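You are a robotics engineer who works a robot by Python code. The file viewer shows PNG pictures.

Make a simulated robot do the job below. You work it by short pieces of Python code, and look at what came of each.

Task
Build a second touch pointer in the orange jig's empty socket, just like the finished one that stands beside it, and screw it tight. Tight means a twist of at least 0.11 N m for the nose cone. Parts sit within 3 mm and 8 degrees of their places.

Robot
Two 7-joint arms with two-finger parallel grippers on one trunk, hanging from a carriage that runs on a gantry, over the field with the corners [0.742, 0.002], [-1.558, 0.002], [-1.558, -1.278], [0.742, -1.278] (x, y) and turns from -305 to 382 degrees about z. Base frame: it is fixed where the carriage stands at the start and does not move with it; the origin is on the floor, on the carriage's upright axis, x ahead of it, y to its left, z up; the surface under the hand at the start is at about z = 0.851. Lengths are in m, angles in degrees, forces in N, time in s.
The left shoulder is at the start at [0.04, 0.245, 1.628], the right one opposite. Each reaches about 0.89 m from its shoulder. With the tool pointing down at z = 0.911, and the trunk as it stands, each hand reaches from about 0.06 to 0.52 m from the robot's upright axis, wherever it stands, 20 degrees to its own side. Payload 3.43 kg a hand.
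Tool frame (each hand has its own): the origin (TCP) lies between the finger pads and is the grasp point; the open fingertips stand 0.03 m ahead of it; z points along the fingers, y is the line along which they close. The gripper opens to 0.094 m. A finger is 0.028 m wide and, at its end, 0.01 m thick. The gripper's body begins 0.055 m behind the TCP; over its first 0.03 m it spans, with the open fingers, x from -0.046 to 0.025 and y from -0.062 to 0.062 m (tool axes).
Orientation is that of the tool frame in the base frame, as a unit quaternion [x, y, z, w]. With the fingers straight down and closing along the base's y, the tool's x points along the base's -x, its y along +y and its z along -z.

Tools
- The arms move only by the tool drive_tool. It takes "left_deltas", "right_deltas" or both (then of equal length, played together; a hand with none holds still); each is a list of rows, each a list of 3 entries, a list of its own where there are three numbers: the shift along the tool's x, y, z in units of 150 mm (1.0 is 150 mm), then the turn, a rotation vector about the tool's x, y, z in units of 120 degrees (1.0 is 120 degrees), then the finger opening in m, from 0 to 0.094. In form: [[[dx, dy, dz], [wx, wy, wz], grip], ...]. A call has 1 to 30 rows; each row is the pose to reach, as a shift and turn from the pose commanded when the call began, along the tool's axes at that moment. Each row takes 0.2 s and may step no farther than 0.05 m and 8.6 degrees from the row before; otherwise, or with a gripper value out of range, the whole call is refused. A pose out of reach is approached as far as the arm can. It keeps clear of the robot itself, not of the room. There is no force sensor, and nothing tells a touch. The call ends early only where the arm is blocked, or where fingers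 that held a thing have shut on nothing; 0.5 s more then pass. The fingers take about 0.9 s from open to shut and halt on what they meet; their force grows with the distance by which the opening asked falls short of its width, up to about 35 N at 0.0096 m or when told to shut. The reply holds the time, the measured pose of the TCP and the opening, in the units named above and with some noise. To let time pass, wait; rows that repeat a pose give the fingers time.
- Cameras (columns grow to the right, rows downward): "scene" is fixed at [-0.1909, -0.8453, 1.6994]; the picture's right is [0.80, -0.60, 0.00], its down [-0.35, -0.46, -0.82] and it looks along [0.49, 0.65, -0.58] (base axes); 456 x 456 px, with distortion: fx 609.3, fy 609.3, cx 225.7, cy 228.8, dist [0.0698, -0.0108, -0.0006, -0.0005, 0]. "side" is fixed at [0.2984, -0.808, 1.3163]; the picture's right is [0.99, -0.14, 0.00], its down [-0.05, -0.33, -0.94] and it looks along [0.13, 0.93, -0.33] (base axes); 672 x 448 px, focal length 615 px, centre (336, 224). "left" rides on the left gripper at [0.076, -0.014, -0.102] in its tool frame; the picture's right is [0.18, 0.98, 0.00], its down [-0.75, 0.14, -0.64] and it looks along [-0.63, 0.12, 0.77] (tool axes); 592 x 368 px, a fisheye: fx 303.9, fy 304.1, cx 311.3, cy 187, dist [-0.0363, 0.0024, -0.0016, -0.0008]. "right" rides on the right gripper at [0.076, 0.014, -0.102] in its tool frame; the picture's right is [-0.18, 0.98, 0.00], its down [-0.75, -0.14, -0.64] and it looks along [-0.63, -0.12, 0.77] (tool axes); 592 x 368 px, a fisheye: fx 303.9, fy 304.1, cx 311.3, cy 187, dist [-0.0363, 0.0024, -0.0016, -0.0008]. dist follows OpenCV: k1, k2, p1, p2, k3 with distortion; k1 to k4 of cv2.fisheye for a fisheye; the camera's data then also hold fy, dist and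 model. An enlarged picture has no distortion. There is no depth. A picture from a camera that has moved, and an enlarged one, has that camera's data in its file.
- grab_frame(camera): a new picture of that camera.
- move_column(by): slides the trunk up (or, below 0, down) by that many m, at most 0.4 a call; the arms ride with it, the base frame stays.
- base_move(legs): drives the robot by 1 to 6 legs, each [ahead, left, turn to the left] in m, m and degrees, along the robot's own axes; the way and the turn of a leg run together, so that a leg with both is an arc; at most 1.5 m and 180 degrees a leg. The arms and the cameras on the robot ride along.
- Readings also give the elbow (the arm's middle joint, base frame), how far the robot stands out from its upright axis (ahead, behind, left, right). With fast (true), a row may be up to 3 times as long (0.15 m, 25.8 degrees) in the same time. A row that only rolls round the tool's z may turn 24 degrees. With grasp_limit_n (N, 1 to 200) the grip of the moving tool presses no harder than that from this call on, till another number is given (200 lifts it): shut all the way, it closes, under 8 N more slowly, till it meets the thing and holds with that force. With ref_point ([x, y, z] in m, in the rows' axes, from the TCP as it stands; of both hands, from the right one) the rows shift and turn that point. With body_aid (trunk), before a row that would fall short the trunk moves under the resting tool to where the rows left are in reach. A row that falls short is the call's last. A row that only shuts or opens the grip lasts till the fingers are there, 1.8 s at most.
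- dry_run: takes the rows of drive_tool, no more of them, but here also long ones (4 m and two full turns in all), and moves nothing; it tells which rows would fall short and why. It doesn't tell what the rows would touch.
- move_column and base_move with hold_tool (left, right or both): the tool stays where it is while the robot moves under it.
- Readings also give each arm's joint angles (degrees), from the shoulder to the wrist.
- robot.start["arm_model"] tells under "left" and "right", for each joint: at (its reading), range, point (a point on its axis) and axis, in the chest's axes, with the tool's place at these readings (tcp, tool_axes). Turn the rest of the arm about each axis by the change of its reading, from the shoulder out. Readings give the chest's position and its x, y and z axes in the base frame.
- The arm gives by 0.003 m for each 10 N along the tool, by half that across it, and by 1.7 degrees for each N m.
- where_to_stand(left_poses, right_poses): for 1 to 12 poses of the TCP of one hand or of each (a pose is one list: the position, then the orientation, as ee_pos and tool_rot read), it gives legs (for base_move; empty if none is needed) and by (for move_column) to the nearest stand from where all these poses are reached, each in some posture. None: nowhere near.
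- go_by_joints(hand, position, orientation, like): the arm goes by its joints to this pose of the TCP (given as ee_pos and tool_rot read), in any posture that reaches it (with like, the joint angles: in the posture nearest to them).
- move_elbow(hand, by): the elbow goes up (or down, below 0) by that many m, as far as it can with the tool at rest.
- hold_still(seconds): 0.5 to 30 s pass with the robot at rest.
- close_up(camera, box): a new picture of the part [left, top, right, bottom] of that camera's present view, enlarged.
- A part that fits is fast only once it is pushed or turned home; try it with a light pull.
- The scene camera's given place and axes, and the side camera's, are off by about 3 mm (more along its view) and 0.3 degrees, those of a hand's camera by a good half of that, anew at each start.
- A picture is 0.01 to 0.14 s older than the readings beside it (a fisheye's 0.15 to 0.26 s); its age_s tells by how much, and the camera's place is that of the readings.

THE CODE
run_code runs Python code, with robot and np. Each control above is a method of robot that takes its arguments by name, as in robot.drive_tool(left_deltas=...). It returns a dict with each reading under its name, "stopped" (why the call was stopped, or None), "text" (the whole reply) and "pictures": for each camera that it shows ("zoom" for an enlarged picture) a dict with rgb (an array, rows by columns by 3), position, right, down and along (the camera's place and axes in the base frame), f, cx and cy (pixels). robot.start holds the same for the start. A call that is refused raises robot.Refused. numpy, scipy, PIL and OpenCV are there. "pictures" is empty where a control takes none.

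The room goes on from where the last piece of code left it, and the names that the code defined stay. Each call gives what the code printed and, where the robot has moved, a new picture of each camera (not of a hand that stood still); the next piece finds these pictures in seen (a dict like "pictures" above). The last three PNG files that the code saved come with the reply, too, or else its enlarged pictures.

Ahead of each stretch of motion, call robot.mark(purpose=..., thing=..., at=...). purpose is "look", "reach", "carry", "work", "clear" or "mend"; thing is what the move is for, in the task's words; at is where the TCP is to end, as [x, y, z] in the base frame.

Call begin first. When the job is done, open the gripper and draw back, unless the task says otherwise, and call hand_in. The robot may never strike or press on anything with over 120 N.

Request:
begin()

```text
The code runs in /workdir/runs/start0.
clock: 0.0
left_ee_pos: [0.506, 0.2456, 1.1491]
left_tool_rot: [-0.001, 1.0, 0.0, 0.0]
left_width: 0.0937
left_joint angles: [12.5, 0.5, -1.4, 87.9, 4.4, -100.4, -3.0]
left_elbow: [0.1445, 0.2477, 1.3033]
right_ee_pos: [0.5734, -0.2886, 1.202]
right_tool_rot: [0.0, 1.0, 0.0, -0.001]
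right_width: 0.094
right_joint angles: [27.5, -0.7, 13.1, 76.0, -27.8, -104.4, 15.7]
right_elbow: [0.2236, -0.2507, 1.3381]
trunk travel left (down, up): [-0.781, 0.0]
robot x, y, heading: [-0.0017, -0.001, 0.1]
stands out: [0.621, 0.094, 0.308, 0.357]
chest position: [0.0003, -0.0007, 1.6282]
chest axes: [[1.0, 0.0, 0.0], [0.0, 1.0, 0.0], [0.0, 0.0, 1.0]]
at 0 s; pictures: scene, right, left, side
```

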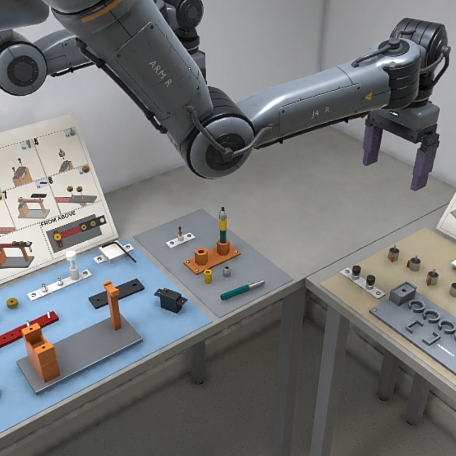

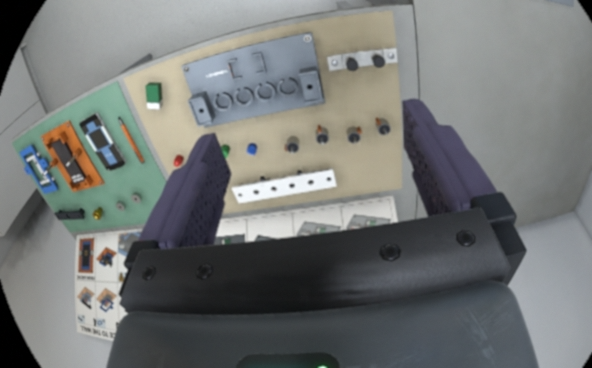

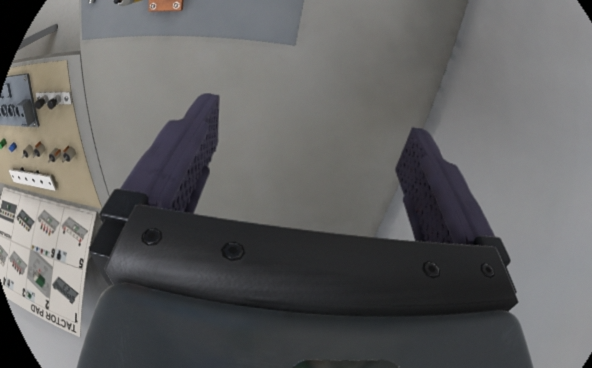

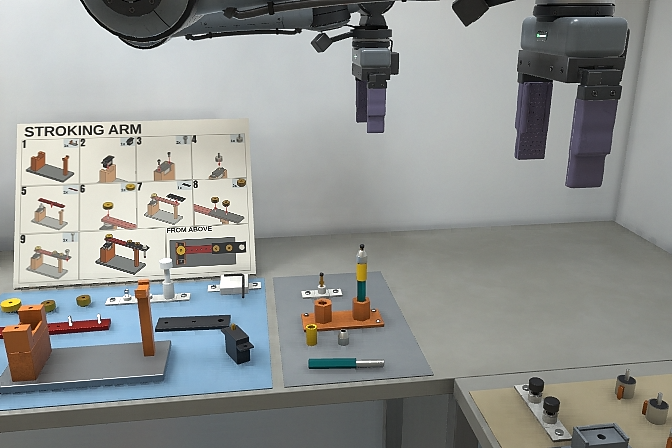

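```python
from PIL import Image
import cv2, json
print(robot.start.keys())
print(robot.start["arm_model"])
def zoom(cam, box, name=None):
    r = robot.close_up(camera=cam, box=box)
    p = r["pictures"]["zoom"]
    if name: Image.fromarray(p["rgb"]).save(name)
    return p
z1 = zoom("side",[285,230,405,380],"z1.png")
z2 = zoom("scene",[155,195,275,315],"z2.png")
for z in (z1,z2):
    print({k:(v if k!='rgb' else v.shape) for k,v in z.items()})
```

```text
dict_keys(['stopped', 'text', 'clock', 'left_ee_pos', 'left_tool_rot', 'left_width', 'left_joint angles', 'left_elbow', 'right_ee_pos', 'right_tool_rot', 'right_width', 'right_joint angles', 'right_elbow', 'trunk travel left (down, up)', 'robot x, y, heading', 'stands out', 'chest position', 'chest axes', 'pictures', 'arm_model'])
{'left': {'at': [12.55, 0.5, -1.38, 87.87, 4.35, -100.43, -3.03], 'range': [[-66.0, 170.0], [-23.0, 147.0], [-147.0, 147.0], [2.0, 144.0], [-84.0, 84.0], [-115.0, 115.0], [-172.0, 172.0]], 'point': [[0.04, 0.1732, 0.0], [0.04, 0.2462, 0.0], [0.0621, 0.2471, -0.0992], [0.1441, 0.2484, -0.3239], [0.4281, 0.242, -0.3035], [0.5048, 0.246, -0.2894], [0.5048, 0.246, -0.3444]], 'axis': [[0.0, -1.0, 0.0], [0.9761, 0.0, 0.2173], [-0.2172, -0.0087, 0.9761], [-0.0216, -0.9997, -0.0137], [-0.1808, -0.0096, 0.9835], [0.053, -0.9986, 0.0], [-0.0001, 0.0, 1.0]], 'slides': [False, False, False, False, False, False, False], 'tcp': [0.5049, 0.246, -0.4794], 'tool_axes': [[-1.0, -0.0001, -0.0001], [-0.0001, 1.0, 0.0], [0.0001, 0.0, -1.0]]}, 'right': {'at': [27.49, -0.74, 13.1, 76.01, -27.82, -104.35, 15.73], 'range': [[-66.0, 170.0], [-23.0, 147.0], [-147.0, 147.0], [2.0, 144.0], [-84.0, 84.0], [-115.0, 115.0], [-172.0, 172.0]], 'point': [[0.04, -0.1732, 0.0], [0.04, -0.2462, 0.0], [0.0869, -0.2449, -0.0901],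 [0.2234, -0.2489, -0.2865], [0.5001, -0.3081, -0.2548], [0.573, -0.2876, -0.2354], [0.573, -0.2876, -0.2904]], 'axis': [[0.0, -1.0, 0.0], [-0.8871, 0.0, -0.4616], [0.4615, 0.0129, -0.887], [-0.1953, -0.9739, -0.1158], [0.2387, 0.0673, -0.9688], [0.2713, -0.9625, -0.0001], [0.0001, 0.0001, -1.0]], 'slides': [False, False, False, False, False, False, False], 'tcp': [0.573, -0.2876, -0.4254], 'tool_axes': [[-1.0, -0.0001, -0.0001], [-0.0001, 1.0, 0.0001], [0.0001, 0.0001, -1.0]]}}
{'position': array([ 0.2984, -0.808 ,  1.3163]), 'right': array([ 0.9904, -0.1381,  0.    ]), 'down': array([-0.0459, -0.3293, -0.9431]), 'along': array([ 0.1302,  0.9341, -0.3325]), 'f': 1838.1, 'cx': 309.1, 'cy': -17.9, 'age_s': 0.02, 'rgb': (448, 672, 3)}
{'position': array([-0.1909, -0.8453,  1.6994]), 'right': array([ 0.8004, -0.5995,  0.    ]), 'down': array([-0.3472, -0.4636, -0.8152]), 'along': array([ 0.4887,  0.6524, -0.5792]), 'f': 2316.4, 'cx': 268.5, 'cy': 128.5, 'age_s': 0.027, 'rgb': (456, 456, 3)}
at 0 s; pictures: z1.png, z2.png
```

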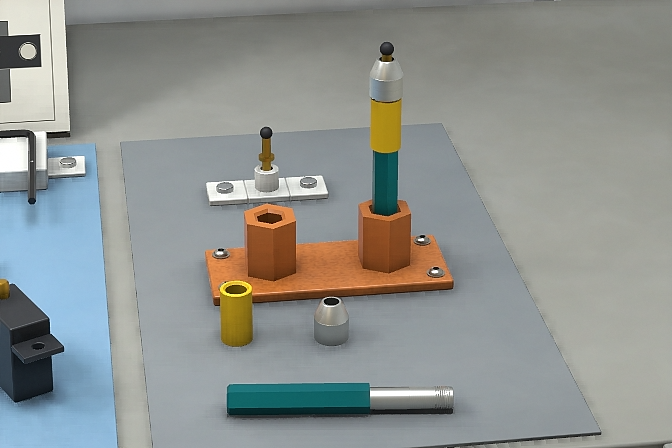

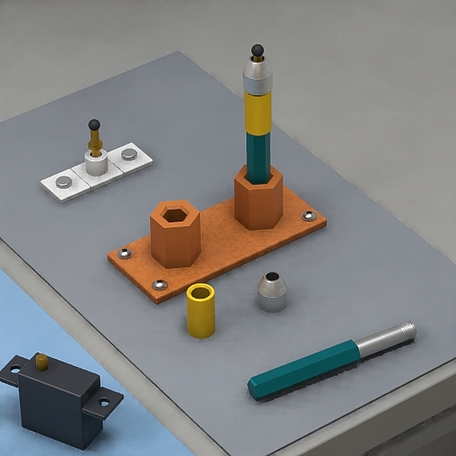

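```python
za = zoom("side",[300,240,412,315],"za.png")
zb = zoom("side",[290,300,402,375],"zb.png")
zc = zoom("scene",[160,200,236,276],"zc.png")
for z in (za,zb,zc):
    print({k:(v if k!='rgb' else v.shape) for k,v in z.items()})
```

```text
{'position': array([ 0.2984, -0.808 ,  1.3163]), 'right': array([ 0.9904, -0.1381,  0.    ]), 'down': array([-0.0459, -0.3293, -0.9431]), 'along': array([ 0.1302,  0.9341, -0.3325]), 'f': 3676.2, 'cx': 216.5, 'cy': -95.6, 'age_s': 0.02, 'rgb': (448, 672, 3)}
{'position': array([ 0.2984, -0.808 ,  1.3163]), 'right': array([ 0.9904, -0.1381,  0.    ]), 'down': array([-0.0459, -0.3293, -0.9431]), 'along': array([ 0.1302,  0.9341, -0.3325]), 'f': 3676.2, 'cx': 276.3, 'cy': -454.0, 'age_s': 0.02, 'rgb': (448, 672, 3)}
{'position': array([-0.1909, -0.8453,  1.6994]), 'right': array([ 0.8004, -0.5995,  0.    ]), 'down': array([-0.3472, -0.4636, -0.8152]), 'along': array([ 0.4887,  0.6524, -0.5792]), 'f': 3655.1, 'cx': 393.8, 'cy': 172.8, 'age_s': 0.027, 'rgb': (456, 456, 3)}
at 0 s; pictures: za.png, zb.png, zc.png
```

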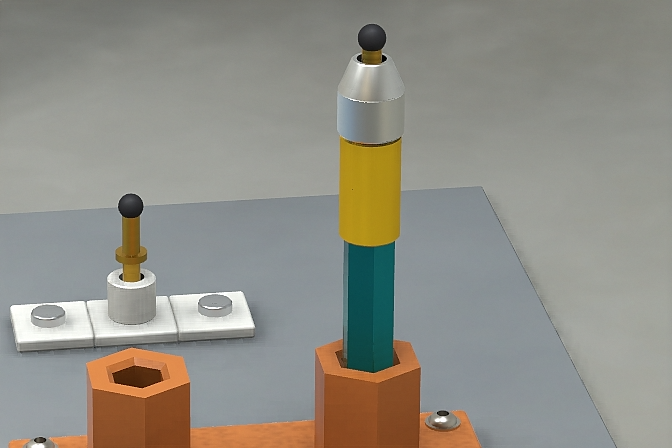

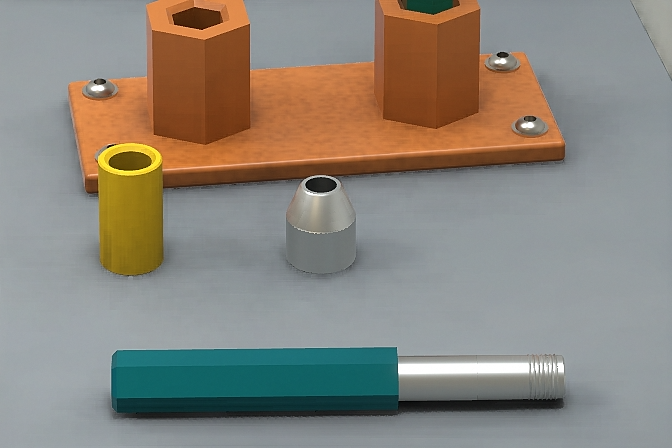

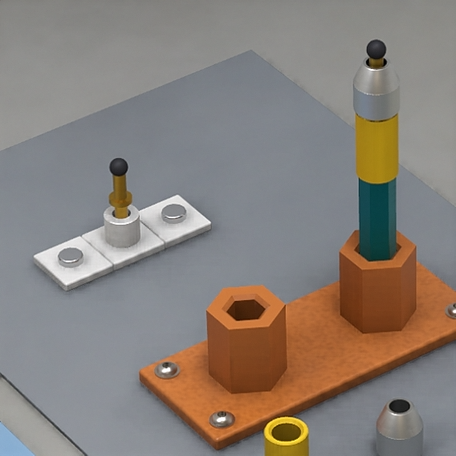

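```python
from scipy.spatial.transform import Rotation as Rot
np.set_printoptions(precision=4, suppress=True, linewidth=150)
def ray(p,u,v):
    d = p['along'] + (u-p['cx'])/p['f']*p['right'] + (v-p['cy'])/p['f']*p['down']
    return np.array(p['position']), d/np.linalg.norm(d)
def proj(p,X):
    X=np.asarray(X,float)-p['position']
    M=np.array([p['right'],p['down'],p['along']]).T
    c=np.linalg.solve(M,X.T).T
    return np.stack([p['cx']+p['f']*c[...,0]/c[...,2], p['cy']+p['f']*c[...,1]/c[...,2]],-1)
def tri(*obs):
    A=np.zeros((3,3));b=np.zeros(3); rs=[]
    for p,u,v in obs:
        o,d=ray(p,u,v); M=np.eye(3)-np.outer(d,d); A+=M;b+=M@o; rs.append((o,M))
    X=np.linalg.solve(A,b)
    return X,[round(1000*np.linalg.norm(M@(X-o)),2) for o,M in rs]
def onz(p,u,v,z):
    o,d=ray(p,u,v); return o+d*(z-o[2])/d[2]
def zavg(cam,box,n=4,name=None,scale=1):
    ps=[robot.close_up(camera=cam, box=box)["pictures"]["zoom"] for _ in range(n)]
    p=dict(ps[0]); p['rgb']=np.mean([q['rgb'].astype(float) for q in ps],0).round().astype(np.uint8)
    for k in ('position','right','down','along'): p[k]=np.mean([q[k] for q in ps],0)
    if name: save(p['rgb'],name,scale)
    return p
def save(img,name,scale=1):
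    if scale!=1: img=cv2.resize(img,None,fx=scale,fy=scale,interpolation=cv2.INTER_CUBIC)
    Image.fromarray(img).save(name)
zd = zavg("scene",[195,240,271,316],name="zd.png",scale=2)
zc = zavg("scene",[160,200,236,276],name="zc.png",scale=2)
zb = zavg("side",[290,300,402,375],name="zb.png",scale=2)
za = zavg("side",[300,240,412,315])
print(tri((za,371.5,37.5),(zc,376,49)))
print(tri((za,130.5,206),(zc,118.5,167)))
print(tri((za,138,371),(zc,246,306)))
print(robot.grab_frame(camera="side")["text"])
```

```text
(array([0.4536, 0.0258, 0.983 ]), [np.float64(0.37), np.float64(0.37)])
(array([0.4043, 0.1238, 0.8971]), [np.float64(0.33), np.float64(0.33)])
(array([0.3946, 0.0255, 0.8955]), [np.float64(0.22), np.float64(0.22)])
taken
at 0 s; pictures: zd.png, zc.png, zb.png
```

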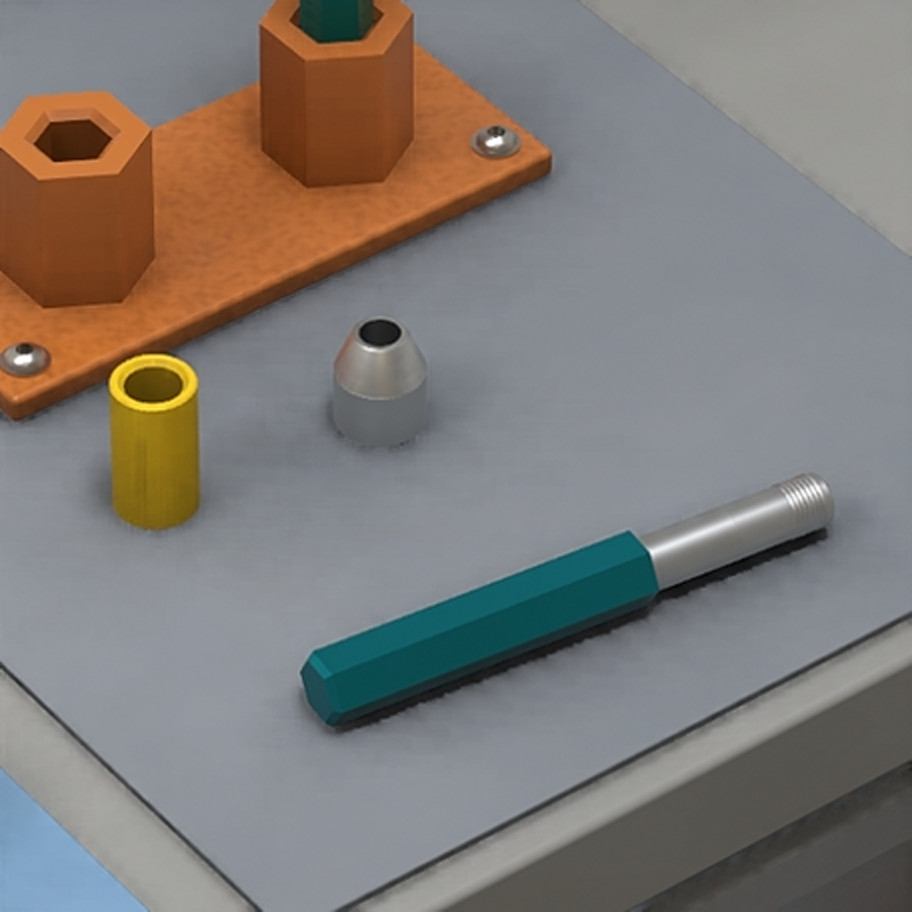

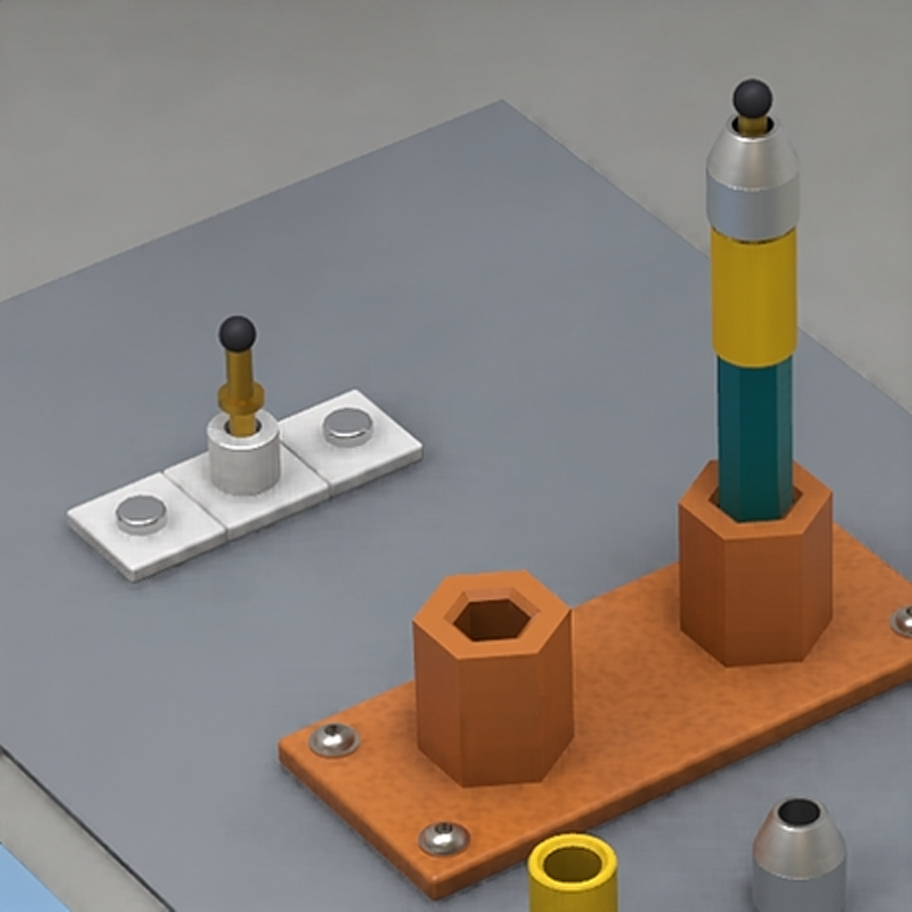

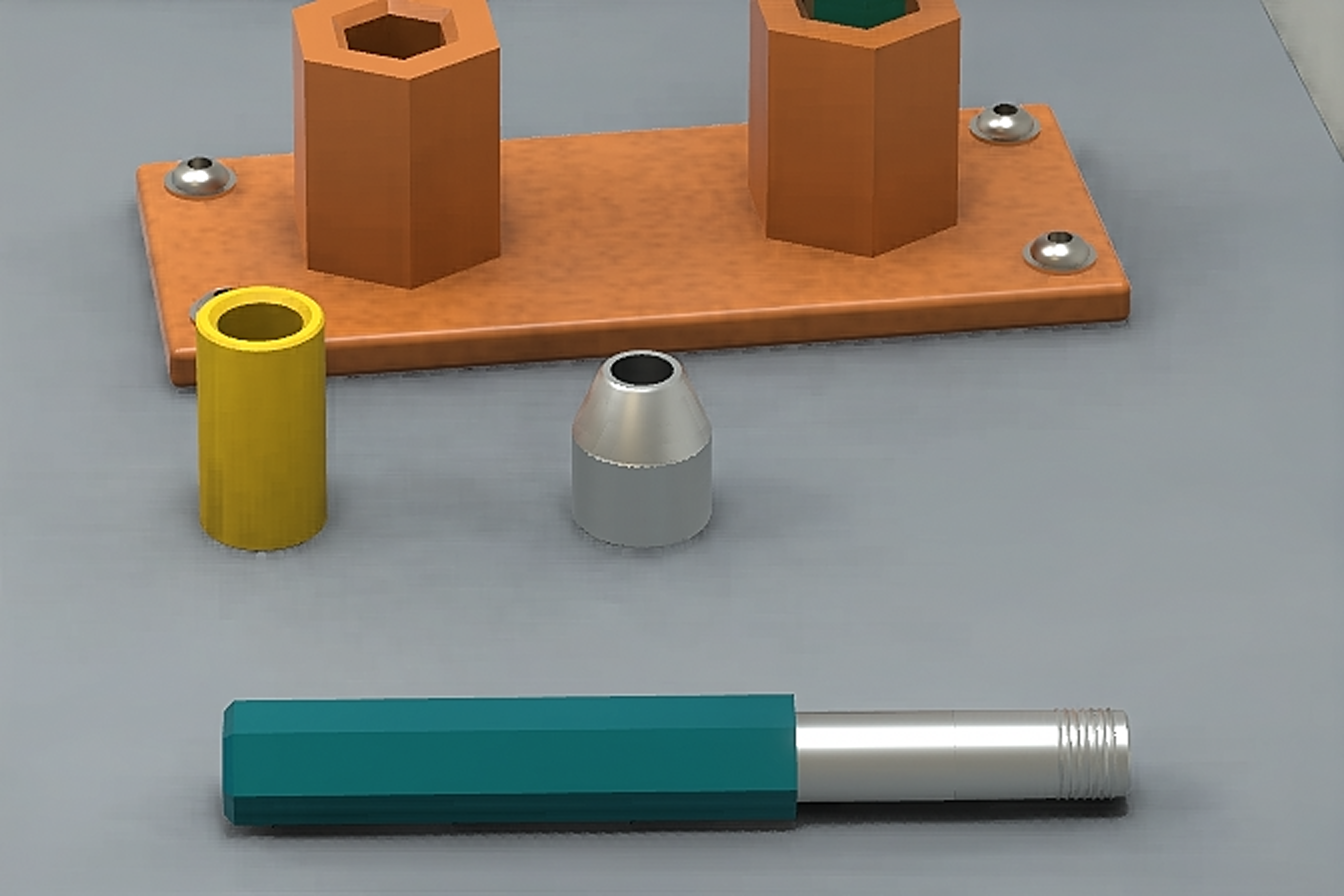

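```python
def T2(a,b,name=''):
    X,e=tri((a[0],a[1]/2,a[2]/2),(b[0],b[1]/2,b[2]/2)); print(name,X,[float(x) for x in e]); return X
# empty socket, top hex corners
s1=T2((zb,409,79),(zc,545,654),'sock front(-y) top')
s2=T2((zb,304,60),(zc,461,658),'sock -x-y top')
s3=T2((zb,499,48),(zc,572,609),'sock +x-y top')
s1b=T2((zb,411,288),(zc,542,781),'sock front bottom')
s2b=T2((zb,308,268),(zc,465,785),'sock bottom')
f1=T2((zb,875,48),(zc,805,534),'fin sock front top')
f2=T2((zb,769,29),(zc,725,538),'fin sock top')
T2((zb,1129,286),(zd,551,155),'plate corner top')
T2((zb,1129,319),(zd,551,175),'plate corner bot')
T2((zb,173,352),(zd,16,399),'plate corner top')
T2((zb,1060,237),(zd,496,131),'screw')
T2((zb,199,163),(zc,333,728),'screw')
sl=T2((zb,260.5,314),(zd,153.5,379),'sleeve top')
co=T2((zb,642,369),(zd,380,332),'cone top')
b1=T2((zb,794,694),(zd,630,531),'barrel hex top far corner')
b2=T2((zb,796,727),(zd,649,553),'barrel hex top near corner')
b3=T2((zb,796,790),(zd,658,592),'barrel hex mid corner')
b4=T2((zb,235,701),(zd,315,651),'barrel hex end top far corner')
b5=T2((zb,233,733),(zd,333,674),'barrel hex end top near corner')
b6=T2((zb,233,796),(zd,343,713),'barrel hex end mid corner')
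T2((zb,1127,755),(zd,822,500),'barrel end')
for (u,v) in [(545,654),(461,658),(414,620),(444,576),(526,570),(572,609)]:
    print(onz(zc,u/2,v/2,0.8955))
print('chamfer top')
for (u,v) in [(522,637),(472,640),(445,617),(463,591),(513,588),(541,610)]:
    print(onz(zc,u/2,v/2,0.8955))
```

```text
sock front(-y) top [0.3943 0.0084 0.8966] [0.25, 0.25]
sock -x-y top [0.3822 0.0174 0.8957] [0.34, 0.34]
sock +x-y top [0.4068 0.0177 0.8954] [0.23, 0.23]
sock front bottom [0.3946 0.0107 0.866 ] [0.15, 0.15]
sock bottom [0.3824 0.0177 0.8662] [0.36, 0.36]
fin sock front top [0.4534 0.0096 0.8962] [0.25, 0.25]
fin sock top [0.4413 0.018  0.8956] [0.32, 0.32]
plate corner top [ 0.4843 -0.0009  0.8655] [0.13, 0.13]
plate corner bot [ 0.4844 -0.0009  0.8608] [0.16, 0.16]
plate corner top [ 0.3636 -0.0001  0.8654] [0.28, 0.28]
screw [0.4771 0.0068 0.8692] [0.25, 0.25]
screw [0.371  0.0434 0.8685] [0.35, 0.35]
sleeve top [ 0.3714 -0.0321  0.8874] [0.1, 0.1]
cone top [ 0.4166 -0.0377  0.8796] [0.1, 0.1]
barrel hex top far corner [ 0.4245 -0.0995  0.8719] [0.11, 0.11]
barrel hex top near corner [ 0.4236 -0.1058  0.8716] [0.08, 0.08]
barrel hex mid corner [ 0.4231 -0.1093  0.8656] [0.2, 0.2]
barrel hex end top far corner [ 0.3622 -0.0918  0.8717] [0.01, 0.01]
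barrel hex end top near corner [ 0.3614 -0.0981  0.8715] [0.03, 0.03]
barrel hex end mid corner [ 0.3609 -0.1016  0.8655] [0.11, 0.11]
barrel end [ 0.461  -0.1079  0.866 ] [0.12, 0.12]
[0.3954 0.0099 0.8955]
[0.3827 0.018  0.8955]
[0.3822 0.0322 0.8955]
[0.394  0.0398 0.8955]
[0.407  0.0323 0.8955]
[0.4069 0.0178 0.8955]
chamfer top
[0.3949 0.0164 0.8955]
[0.3873 0.0211 0.8955]
[0.3872 0.0296 0.8955]
[0.3942 0.034  0.8955]
[0.402  0.0293 0.8955]
[0.4023 0.0209 0.8955]
at 0 s; pictures: none, as the robot has not moved
```

```python
r=robot.grab_frame(camera="left"); print(r.keys()); p=r['pictures']['left']; print({k:(v if k!='rgb' else v.shape) for k,v in p.items()})
P=[robot.grab_frame(camera="left")['pictures']['left'] for _ in range(6)]
for q in P: print(q['position'],q['along'],q['right'])
zf=zavg("side",[490,60,640,200],n=2,name="zf.png",scale=2)
zg=zavg("side",[316,62,428,137],n=2,name="zg.png",scale=2)
zh=zavg("scene",[350,105,450,205],n=2,name="zh.png",scale=2)
```

```text
dict_keys(['stopped', 'text', 'taken', 'pictures'])
{'position': array([0.426 , 0.2327, 1.2514]), 'right': array([-0.1842,  0.9829,  0.0005]), 'down': array([0.7531, 0.1408, 0.6426]), 'along': array([ 0.6315,  0.1188, -0.7662]), 'f': 303.9, 'cx': 311.3, 'cy': 187.0, 'fy': 304.1, 'dist': array([-0.0363,  0.0024, -0.0016, -0.0008]), 'model': 'fisheye', 'age_s': 0.204, 'rgb': (368, 592, 3)}
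[0.426  0.2327 1.2514] [ 0.6315  0.1188 -0.7662] [-0.1842  0.9829  0.0005]
[0.426  0.2327 1.2514] [ 0.6315  0.1188 -0.7662] [-0.1842  0.9829  0.0005]
[0.426  0.2327 1.2514] [ 0.6315  0.1188 -0.7662] [-0.1842  0.9829  0.0005]
[0.426  0.2327 1.2514] [ 0.6315  0.1188 -0.7662] [-0.1842  0.9829  0.0005]
[0.426  0.2327 1.2514] [ 0.6315  0.1188 -0.7662] [-0.1842  0.9829  0.0005]
[0.426  0.2327 1.2514] [ 0.6315  0.1188 -0.7662] [-0.1842  0.9829  0.0005]
at 0 s; pictures: zf.png, zg.png, zh.png
```

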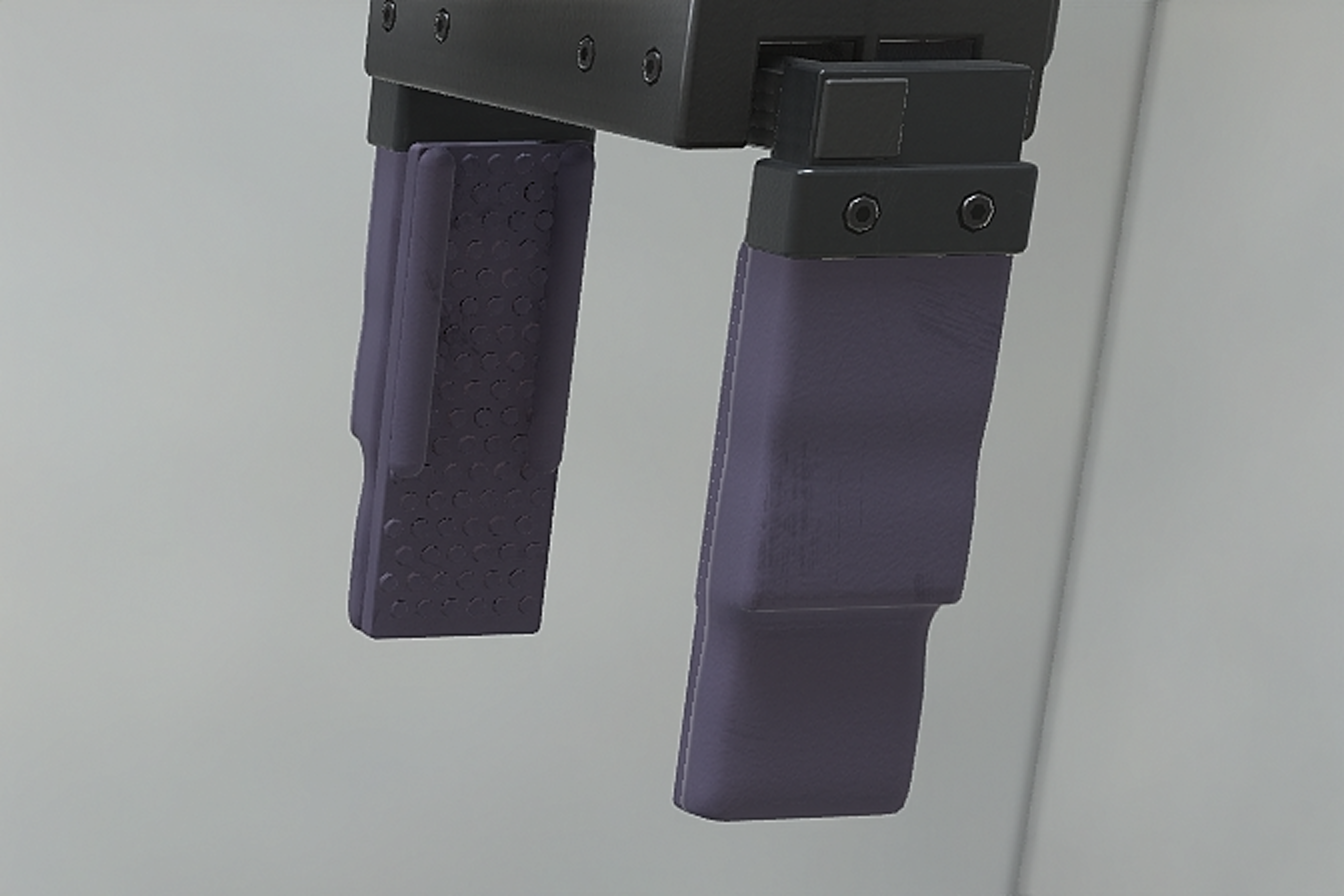

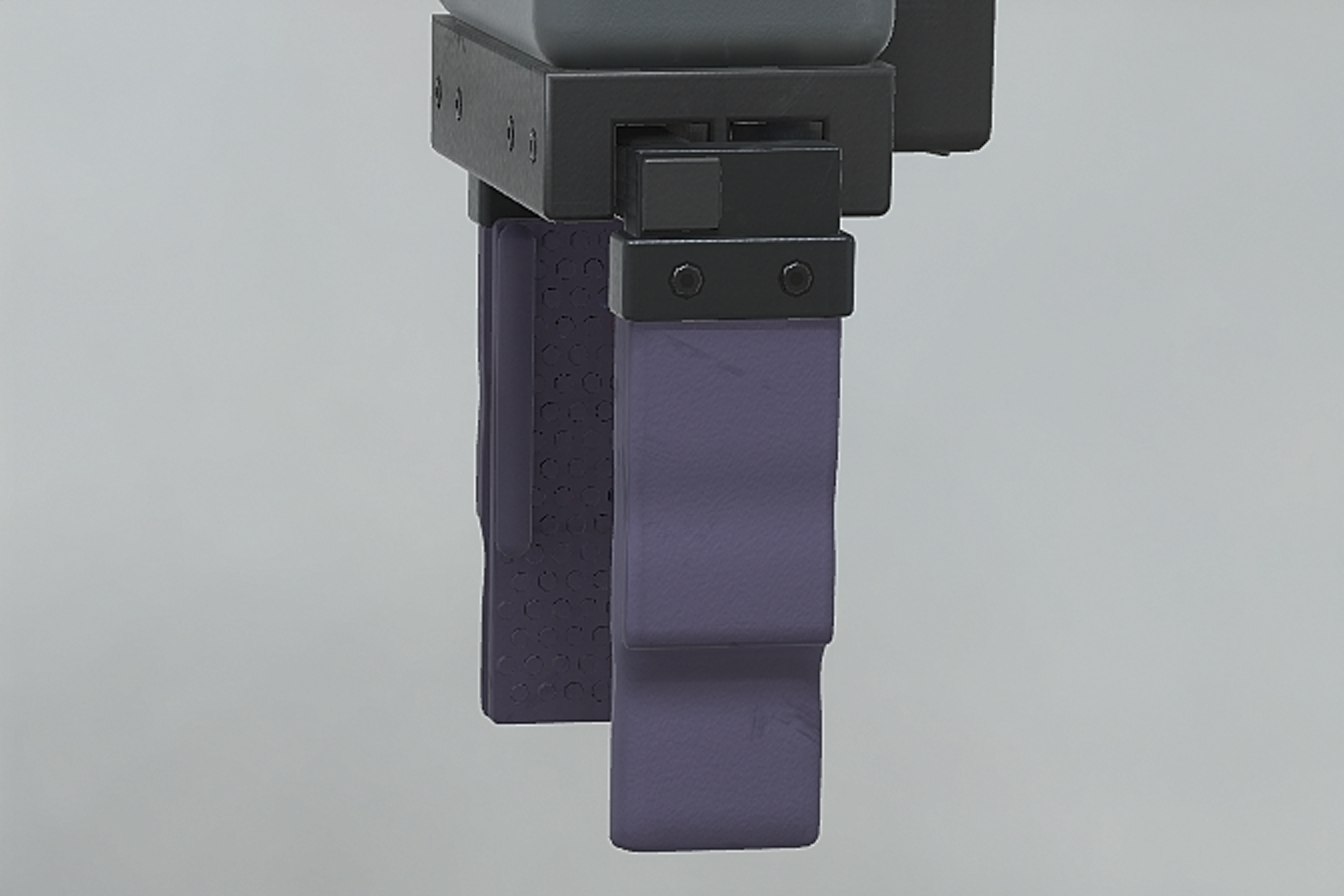

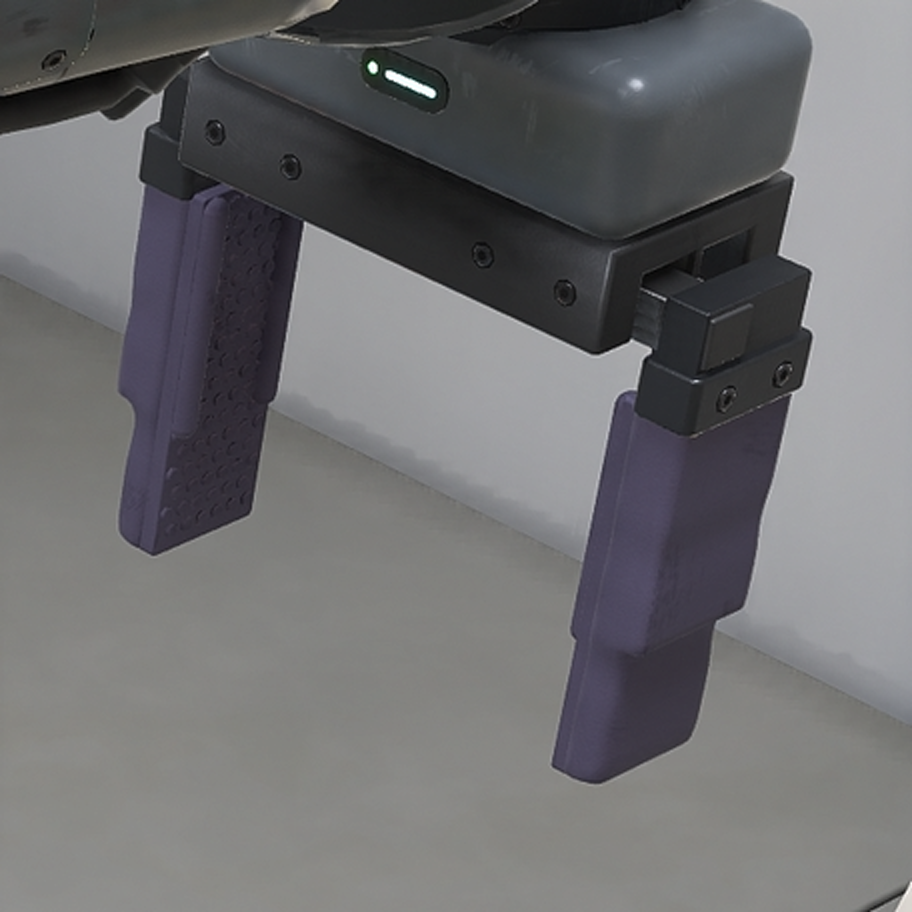

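```python
S=robot.start
for h in ('left','right'):
    p=S['pictures'][h]; R=Rot.from_quat(S[h+'_tool_rot']).as_matrix()
    print(h,R.T@(p['position']-S[h+'_ee_pos']), R.T@p['right'],R.T@p['down'],R.T@p['along'])
T2((zf,374,638),(zh,155,555),'R +y finger -x corner')
T2((zf,539,632),(zh,250,515),'R +y finger +x corner')
T2((zf,674,803),(zh,552,767),'R -y finger -x corner')
for a,b in [((388,15),(214,131)),((441,25),(290,167)),((586,53),(483,255)),((652,66),(564,292)),((862,214),(727,399)),((977,211),(784,374))]:
    T2((zf,)+a,(zh,)+b,'screw')
print(S['right_ee_pos'])
for sx in(-1,1):
    for sy in (-1,1):
        print(sx,sy,2*proj(zg,np.array([0.505+sx*0.013,0.246+sy*0.047,1.119])),2*proj(zf,np.array([0.573+sx*0.013,-0.288+sy*0.047,1.1725])),2*proj(zh,np.array([0.573+sx*0.013,-0.288+sy*0.047,1.1725])))
hl=zavg("left",[160,40,480,240],n=2,name="hl.png",scale=2)
hr=zavg("right",[160,40,480,240],n=2,name="hr.png",scale=2)
hl2=zavg("left",[90,0,210,75],n=2,name="hl2.png",scale=2)
for z in (hl,hr,hl2):
    print({k:(v if k!='rgb' else v.shape) for k,v in z.items()})
```

```text
left [ 0.08   -0.0127 -0.1023] [ 0.1822  0.9833 -0.0005] [-0.7534  0.1393 -0.6426] [-0.6317  0.1175  0.7662]
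right [ 0.0765  0.0139 -0.102 ] [-0.1835  0.983   0.0003] [-0.7529 -0.1404 -0.643 ] [-0.6319 -0.1182  0.7658]
R +y finger -x corner [ 0.5552 -0.2529  1.1767] [0.57, 0.57]
R +y finger +x corner [ 0.5816 -0.2531  1.1767] [0.44, 0.44]
R -y finger -x corner [ 0.5544 -0.3479  1.1772] [0.34, 0.34]
screw [ 0.5449 -0.2598  1.2693] [0.69, 0.69]
screw [ 0.5446 -0.2777  1.2694] [0.6, 0.6]
screw [ 0.5446 -0.3206  1.2695] [0.59, 0.59]
screw [ 0.5448 -0.3378  1.2695] [0.56, 0.56]
screw [ 0.561  -0.3622  1.2544] [0.66, 0.66]
screw [ 0.5757 -0.3625  1.2545] [0.73, 0.73]
[0.5734, -0.2886, 1.202]
-1 -1 [617.8893 834.5567] [664.0327 807.7507] [509.6944 751.1232]
-1 1 [503.1505 717.5633] [371.1485 643.0847] [120.5625 544.716 ]
1 -1 [799.6301 829.6764] [847.1084 800.3827] [603.3477 706.3188]
1 1 [671.0229 713.4176] [529.695  637.6757] [213.4749 504.8883]
{'position': array([0.426 , 0.2327, 1.2514]), 'right': array([-0.1842,  0.9829,  0.0005]), 'down': array([0.7531, 0.1408, 0.6426]), 'along': array([ 0.6315,  0.1188, -0.7662]), 'f': 449.8, 'cx': 275.1, 'cy': 388.6, 'age_s': 0.204, 'rgb': (592, 592, 3)}
{'position': array([ 0.4971, -0.2747,  1.3042]), 'right': array([ 0.1835,  0.983 , -0.0007]), 'down': array([ 0.7542, -0.1404,  0.6415]), 'along': array([ 0.6304, -0.1182, -0.7671]), 'f': 449.8, 'cx': 275.1, 'cy': 388.6, 'age_s': 0.225, 'rgb': (592, 592, 3)}
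{'position': array([0.426 , 0.2327, 1.2514]), 'right': array([-0.1842,  0.9829,  0.0005]), 'down': array([0.7531, 0.1408, 0.6426]), 'along': array([ 0.6315,  0.1188, -0.7662]), 'f': 748.2, 'cx': 866.9, 'cy': 813.9, 'age_s': 0.204, 'rgb': (592, 592, 3)}
at 0 s; pictures: hl.png, hr.png, hl2.png
```

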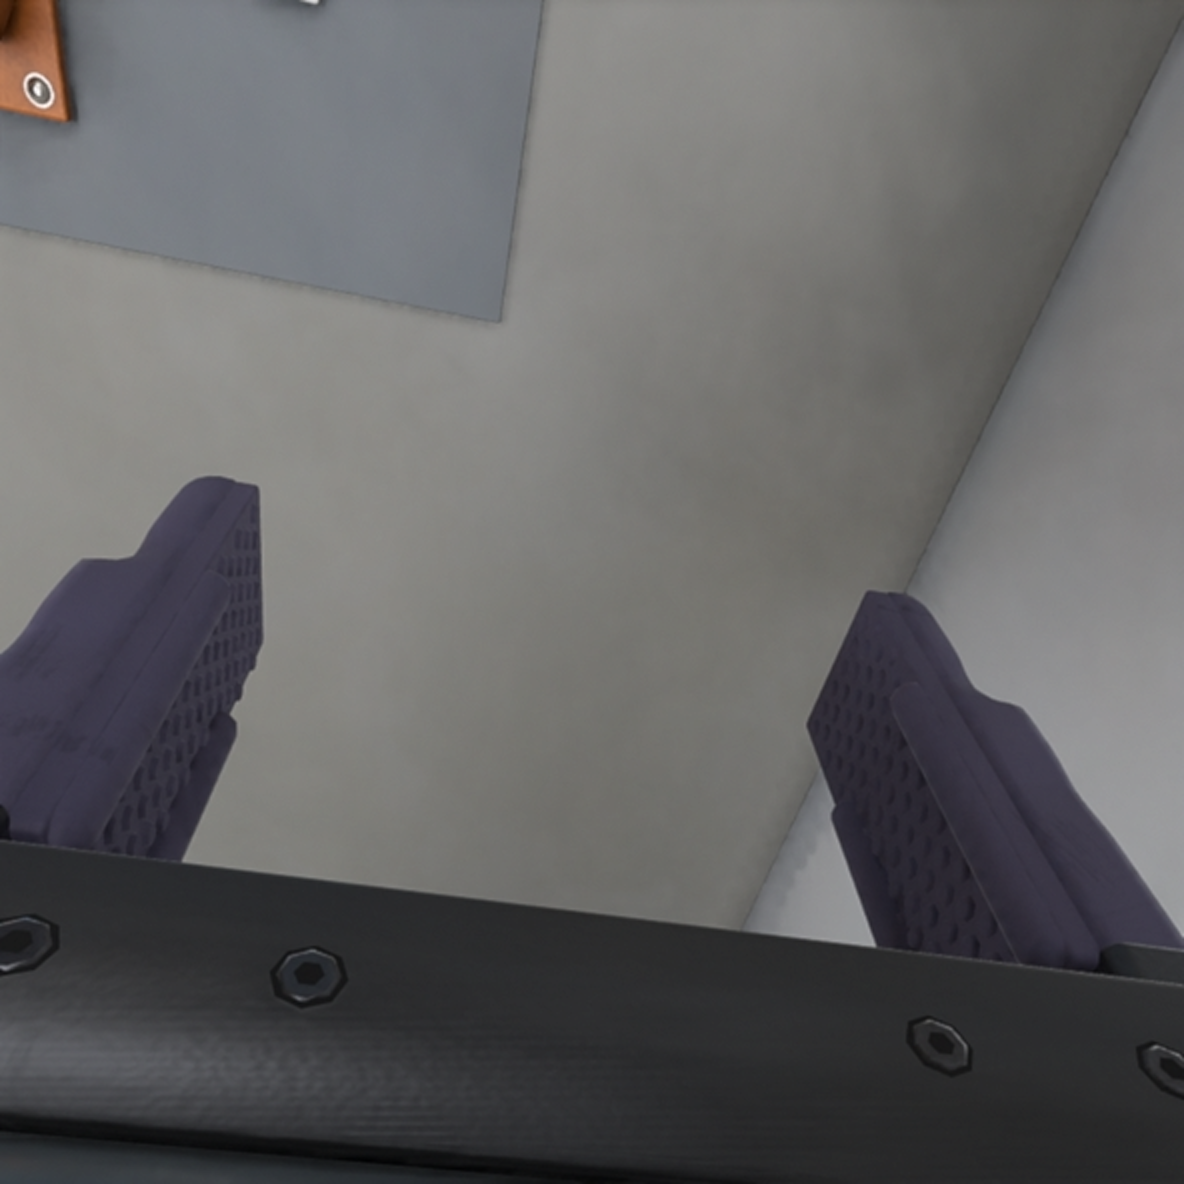

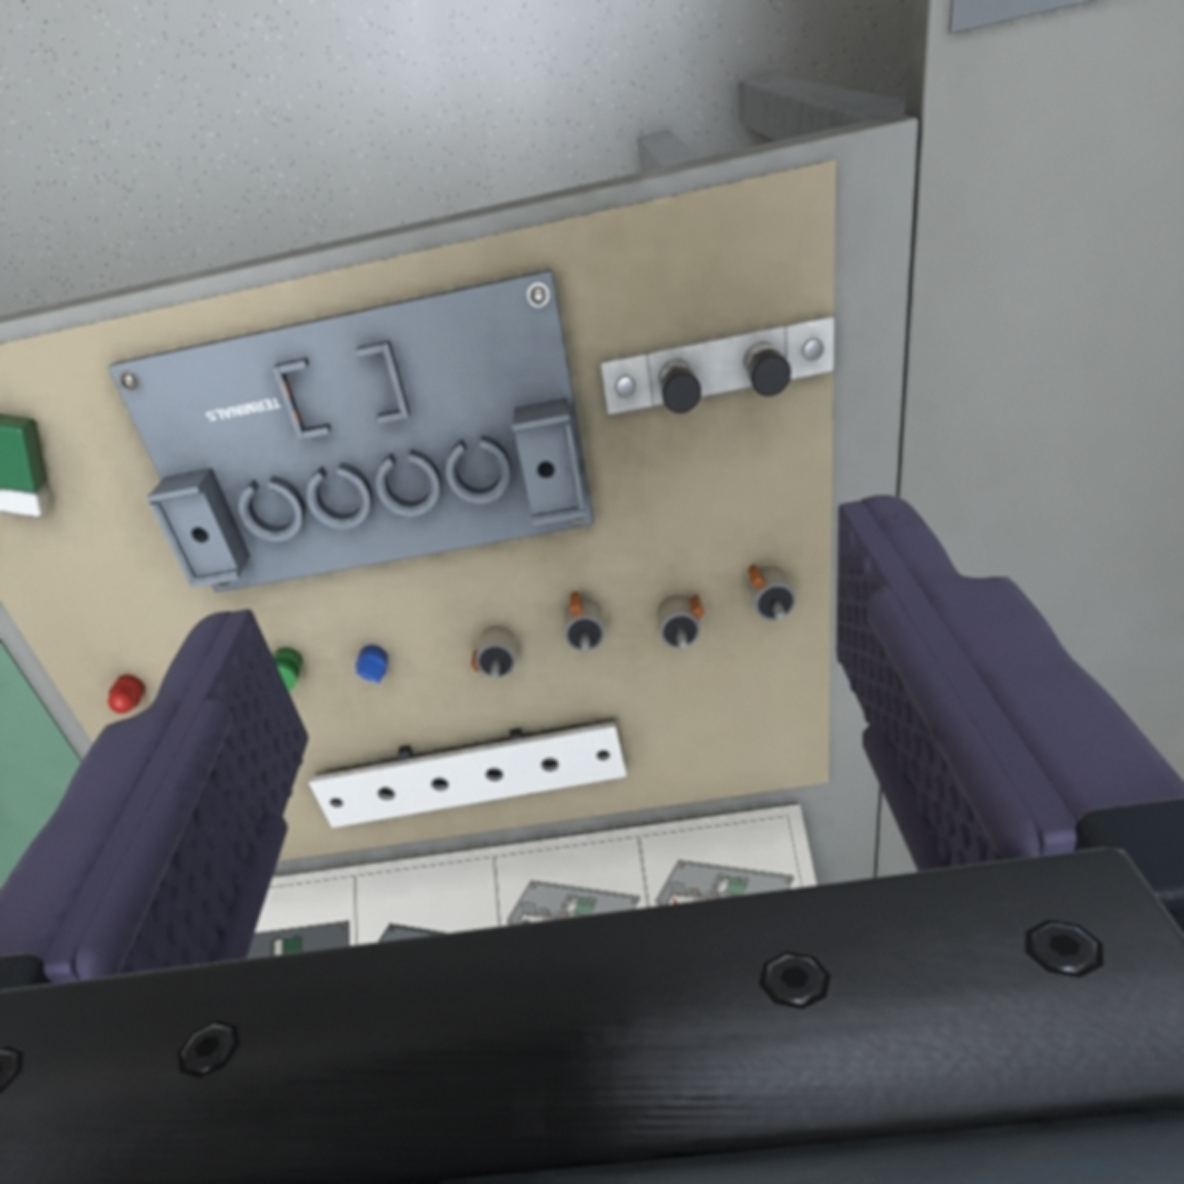

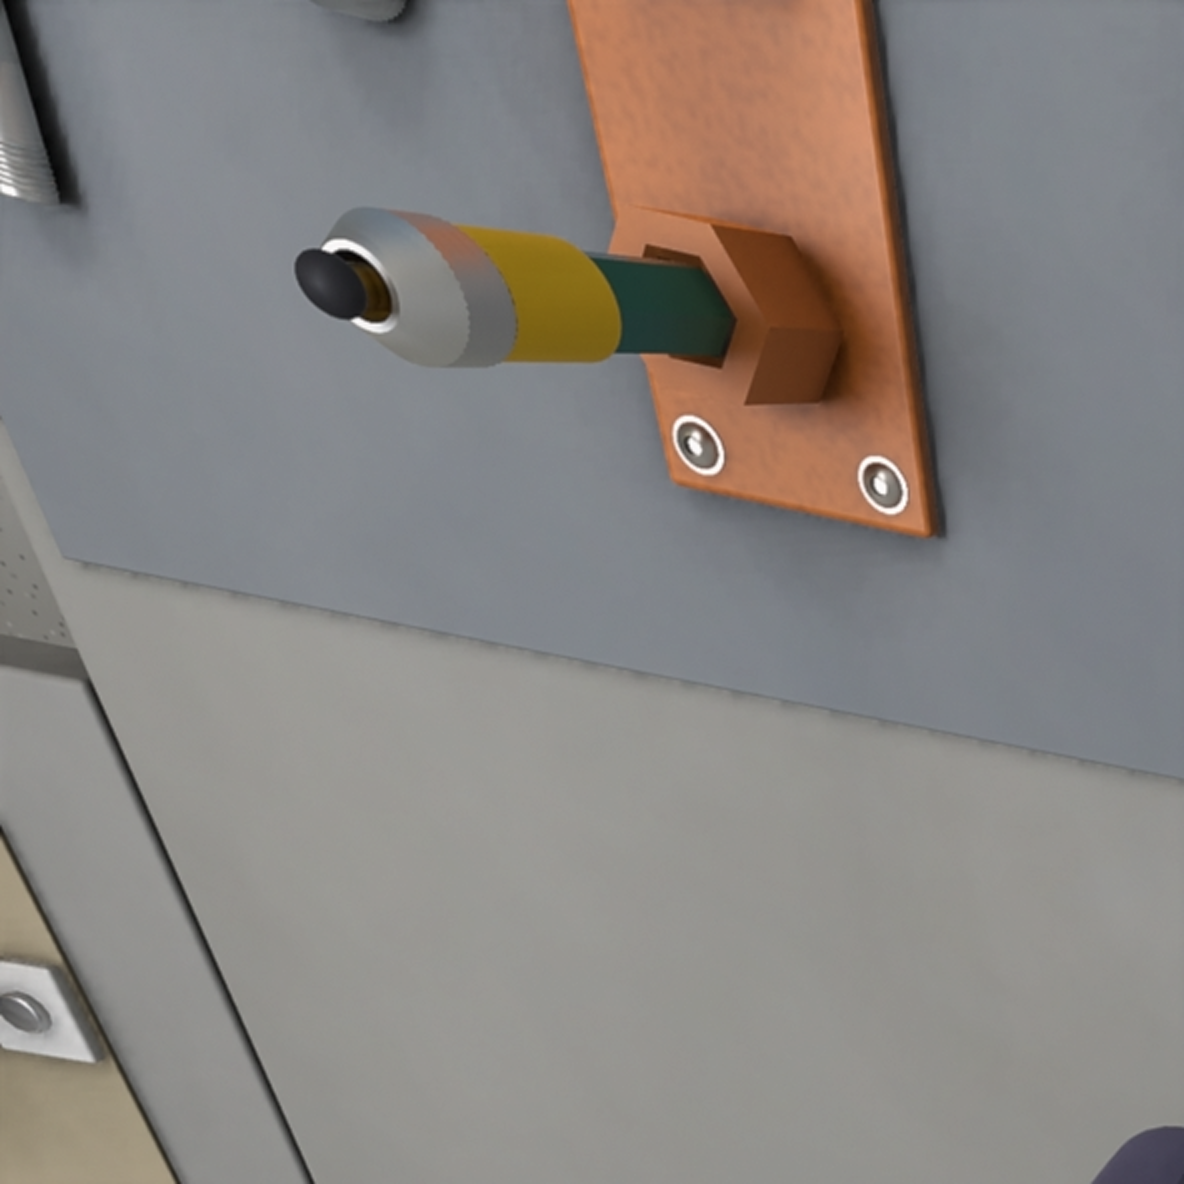

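```python
y1=zavg("side",[120,100,420,400],n=1,name="y1.png",scale=2)
y2=zavg("scene",[0,100,240,340],n=1,name="y2.png",scale=2)
y3=zavg("scene",[0,0,456,456],n=1,name="y3.png",scale=2)
```

```text
at 0 s; pictures: y1.png, y2.png, y3.png
```

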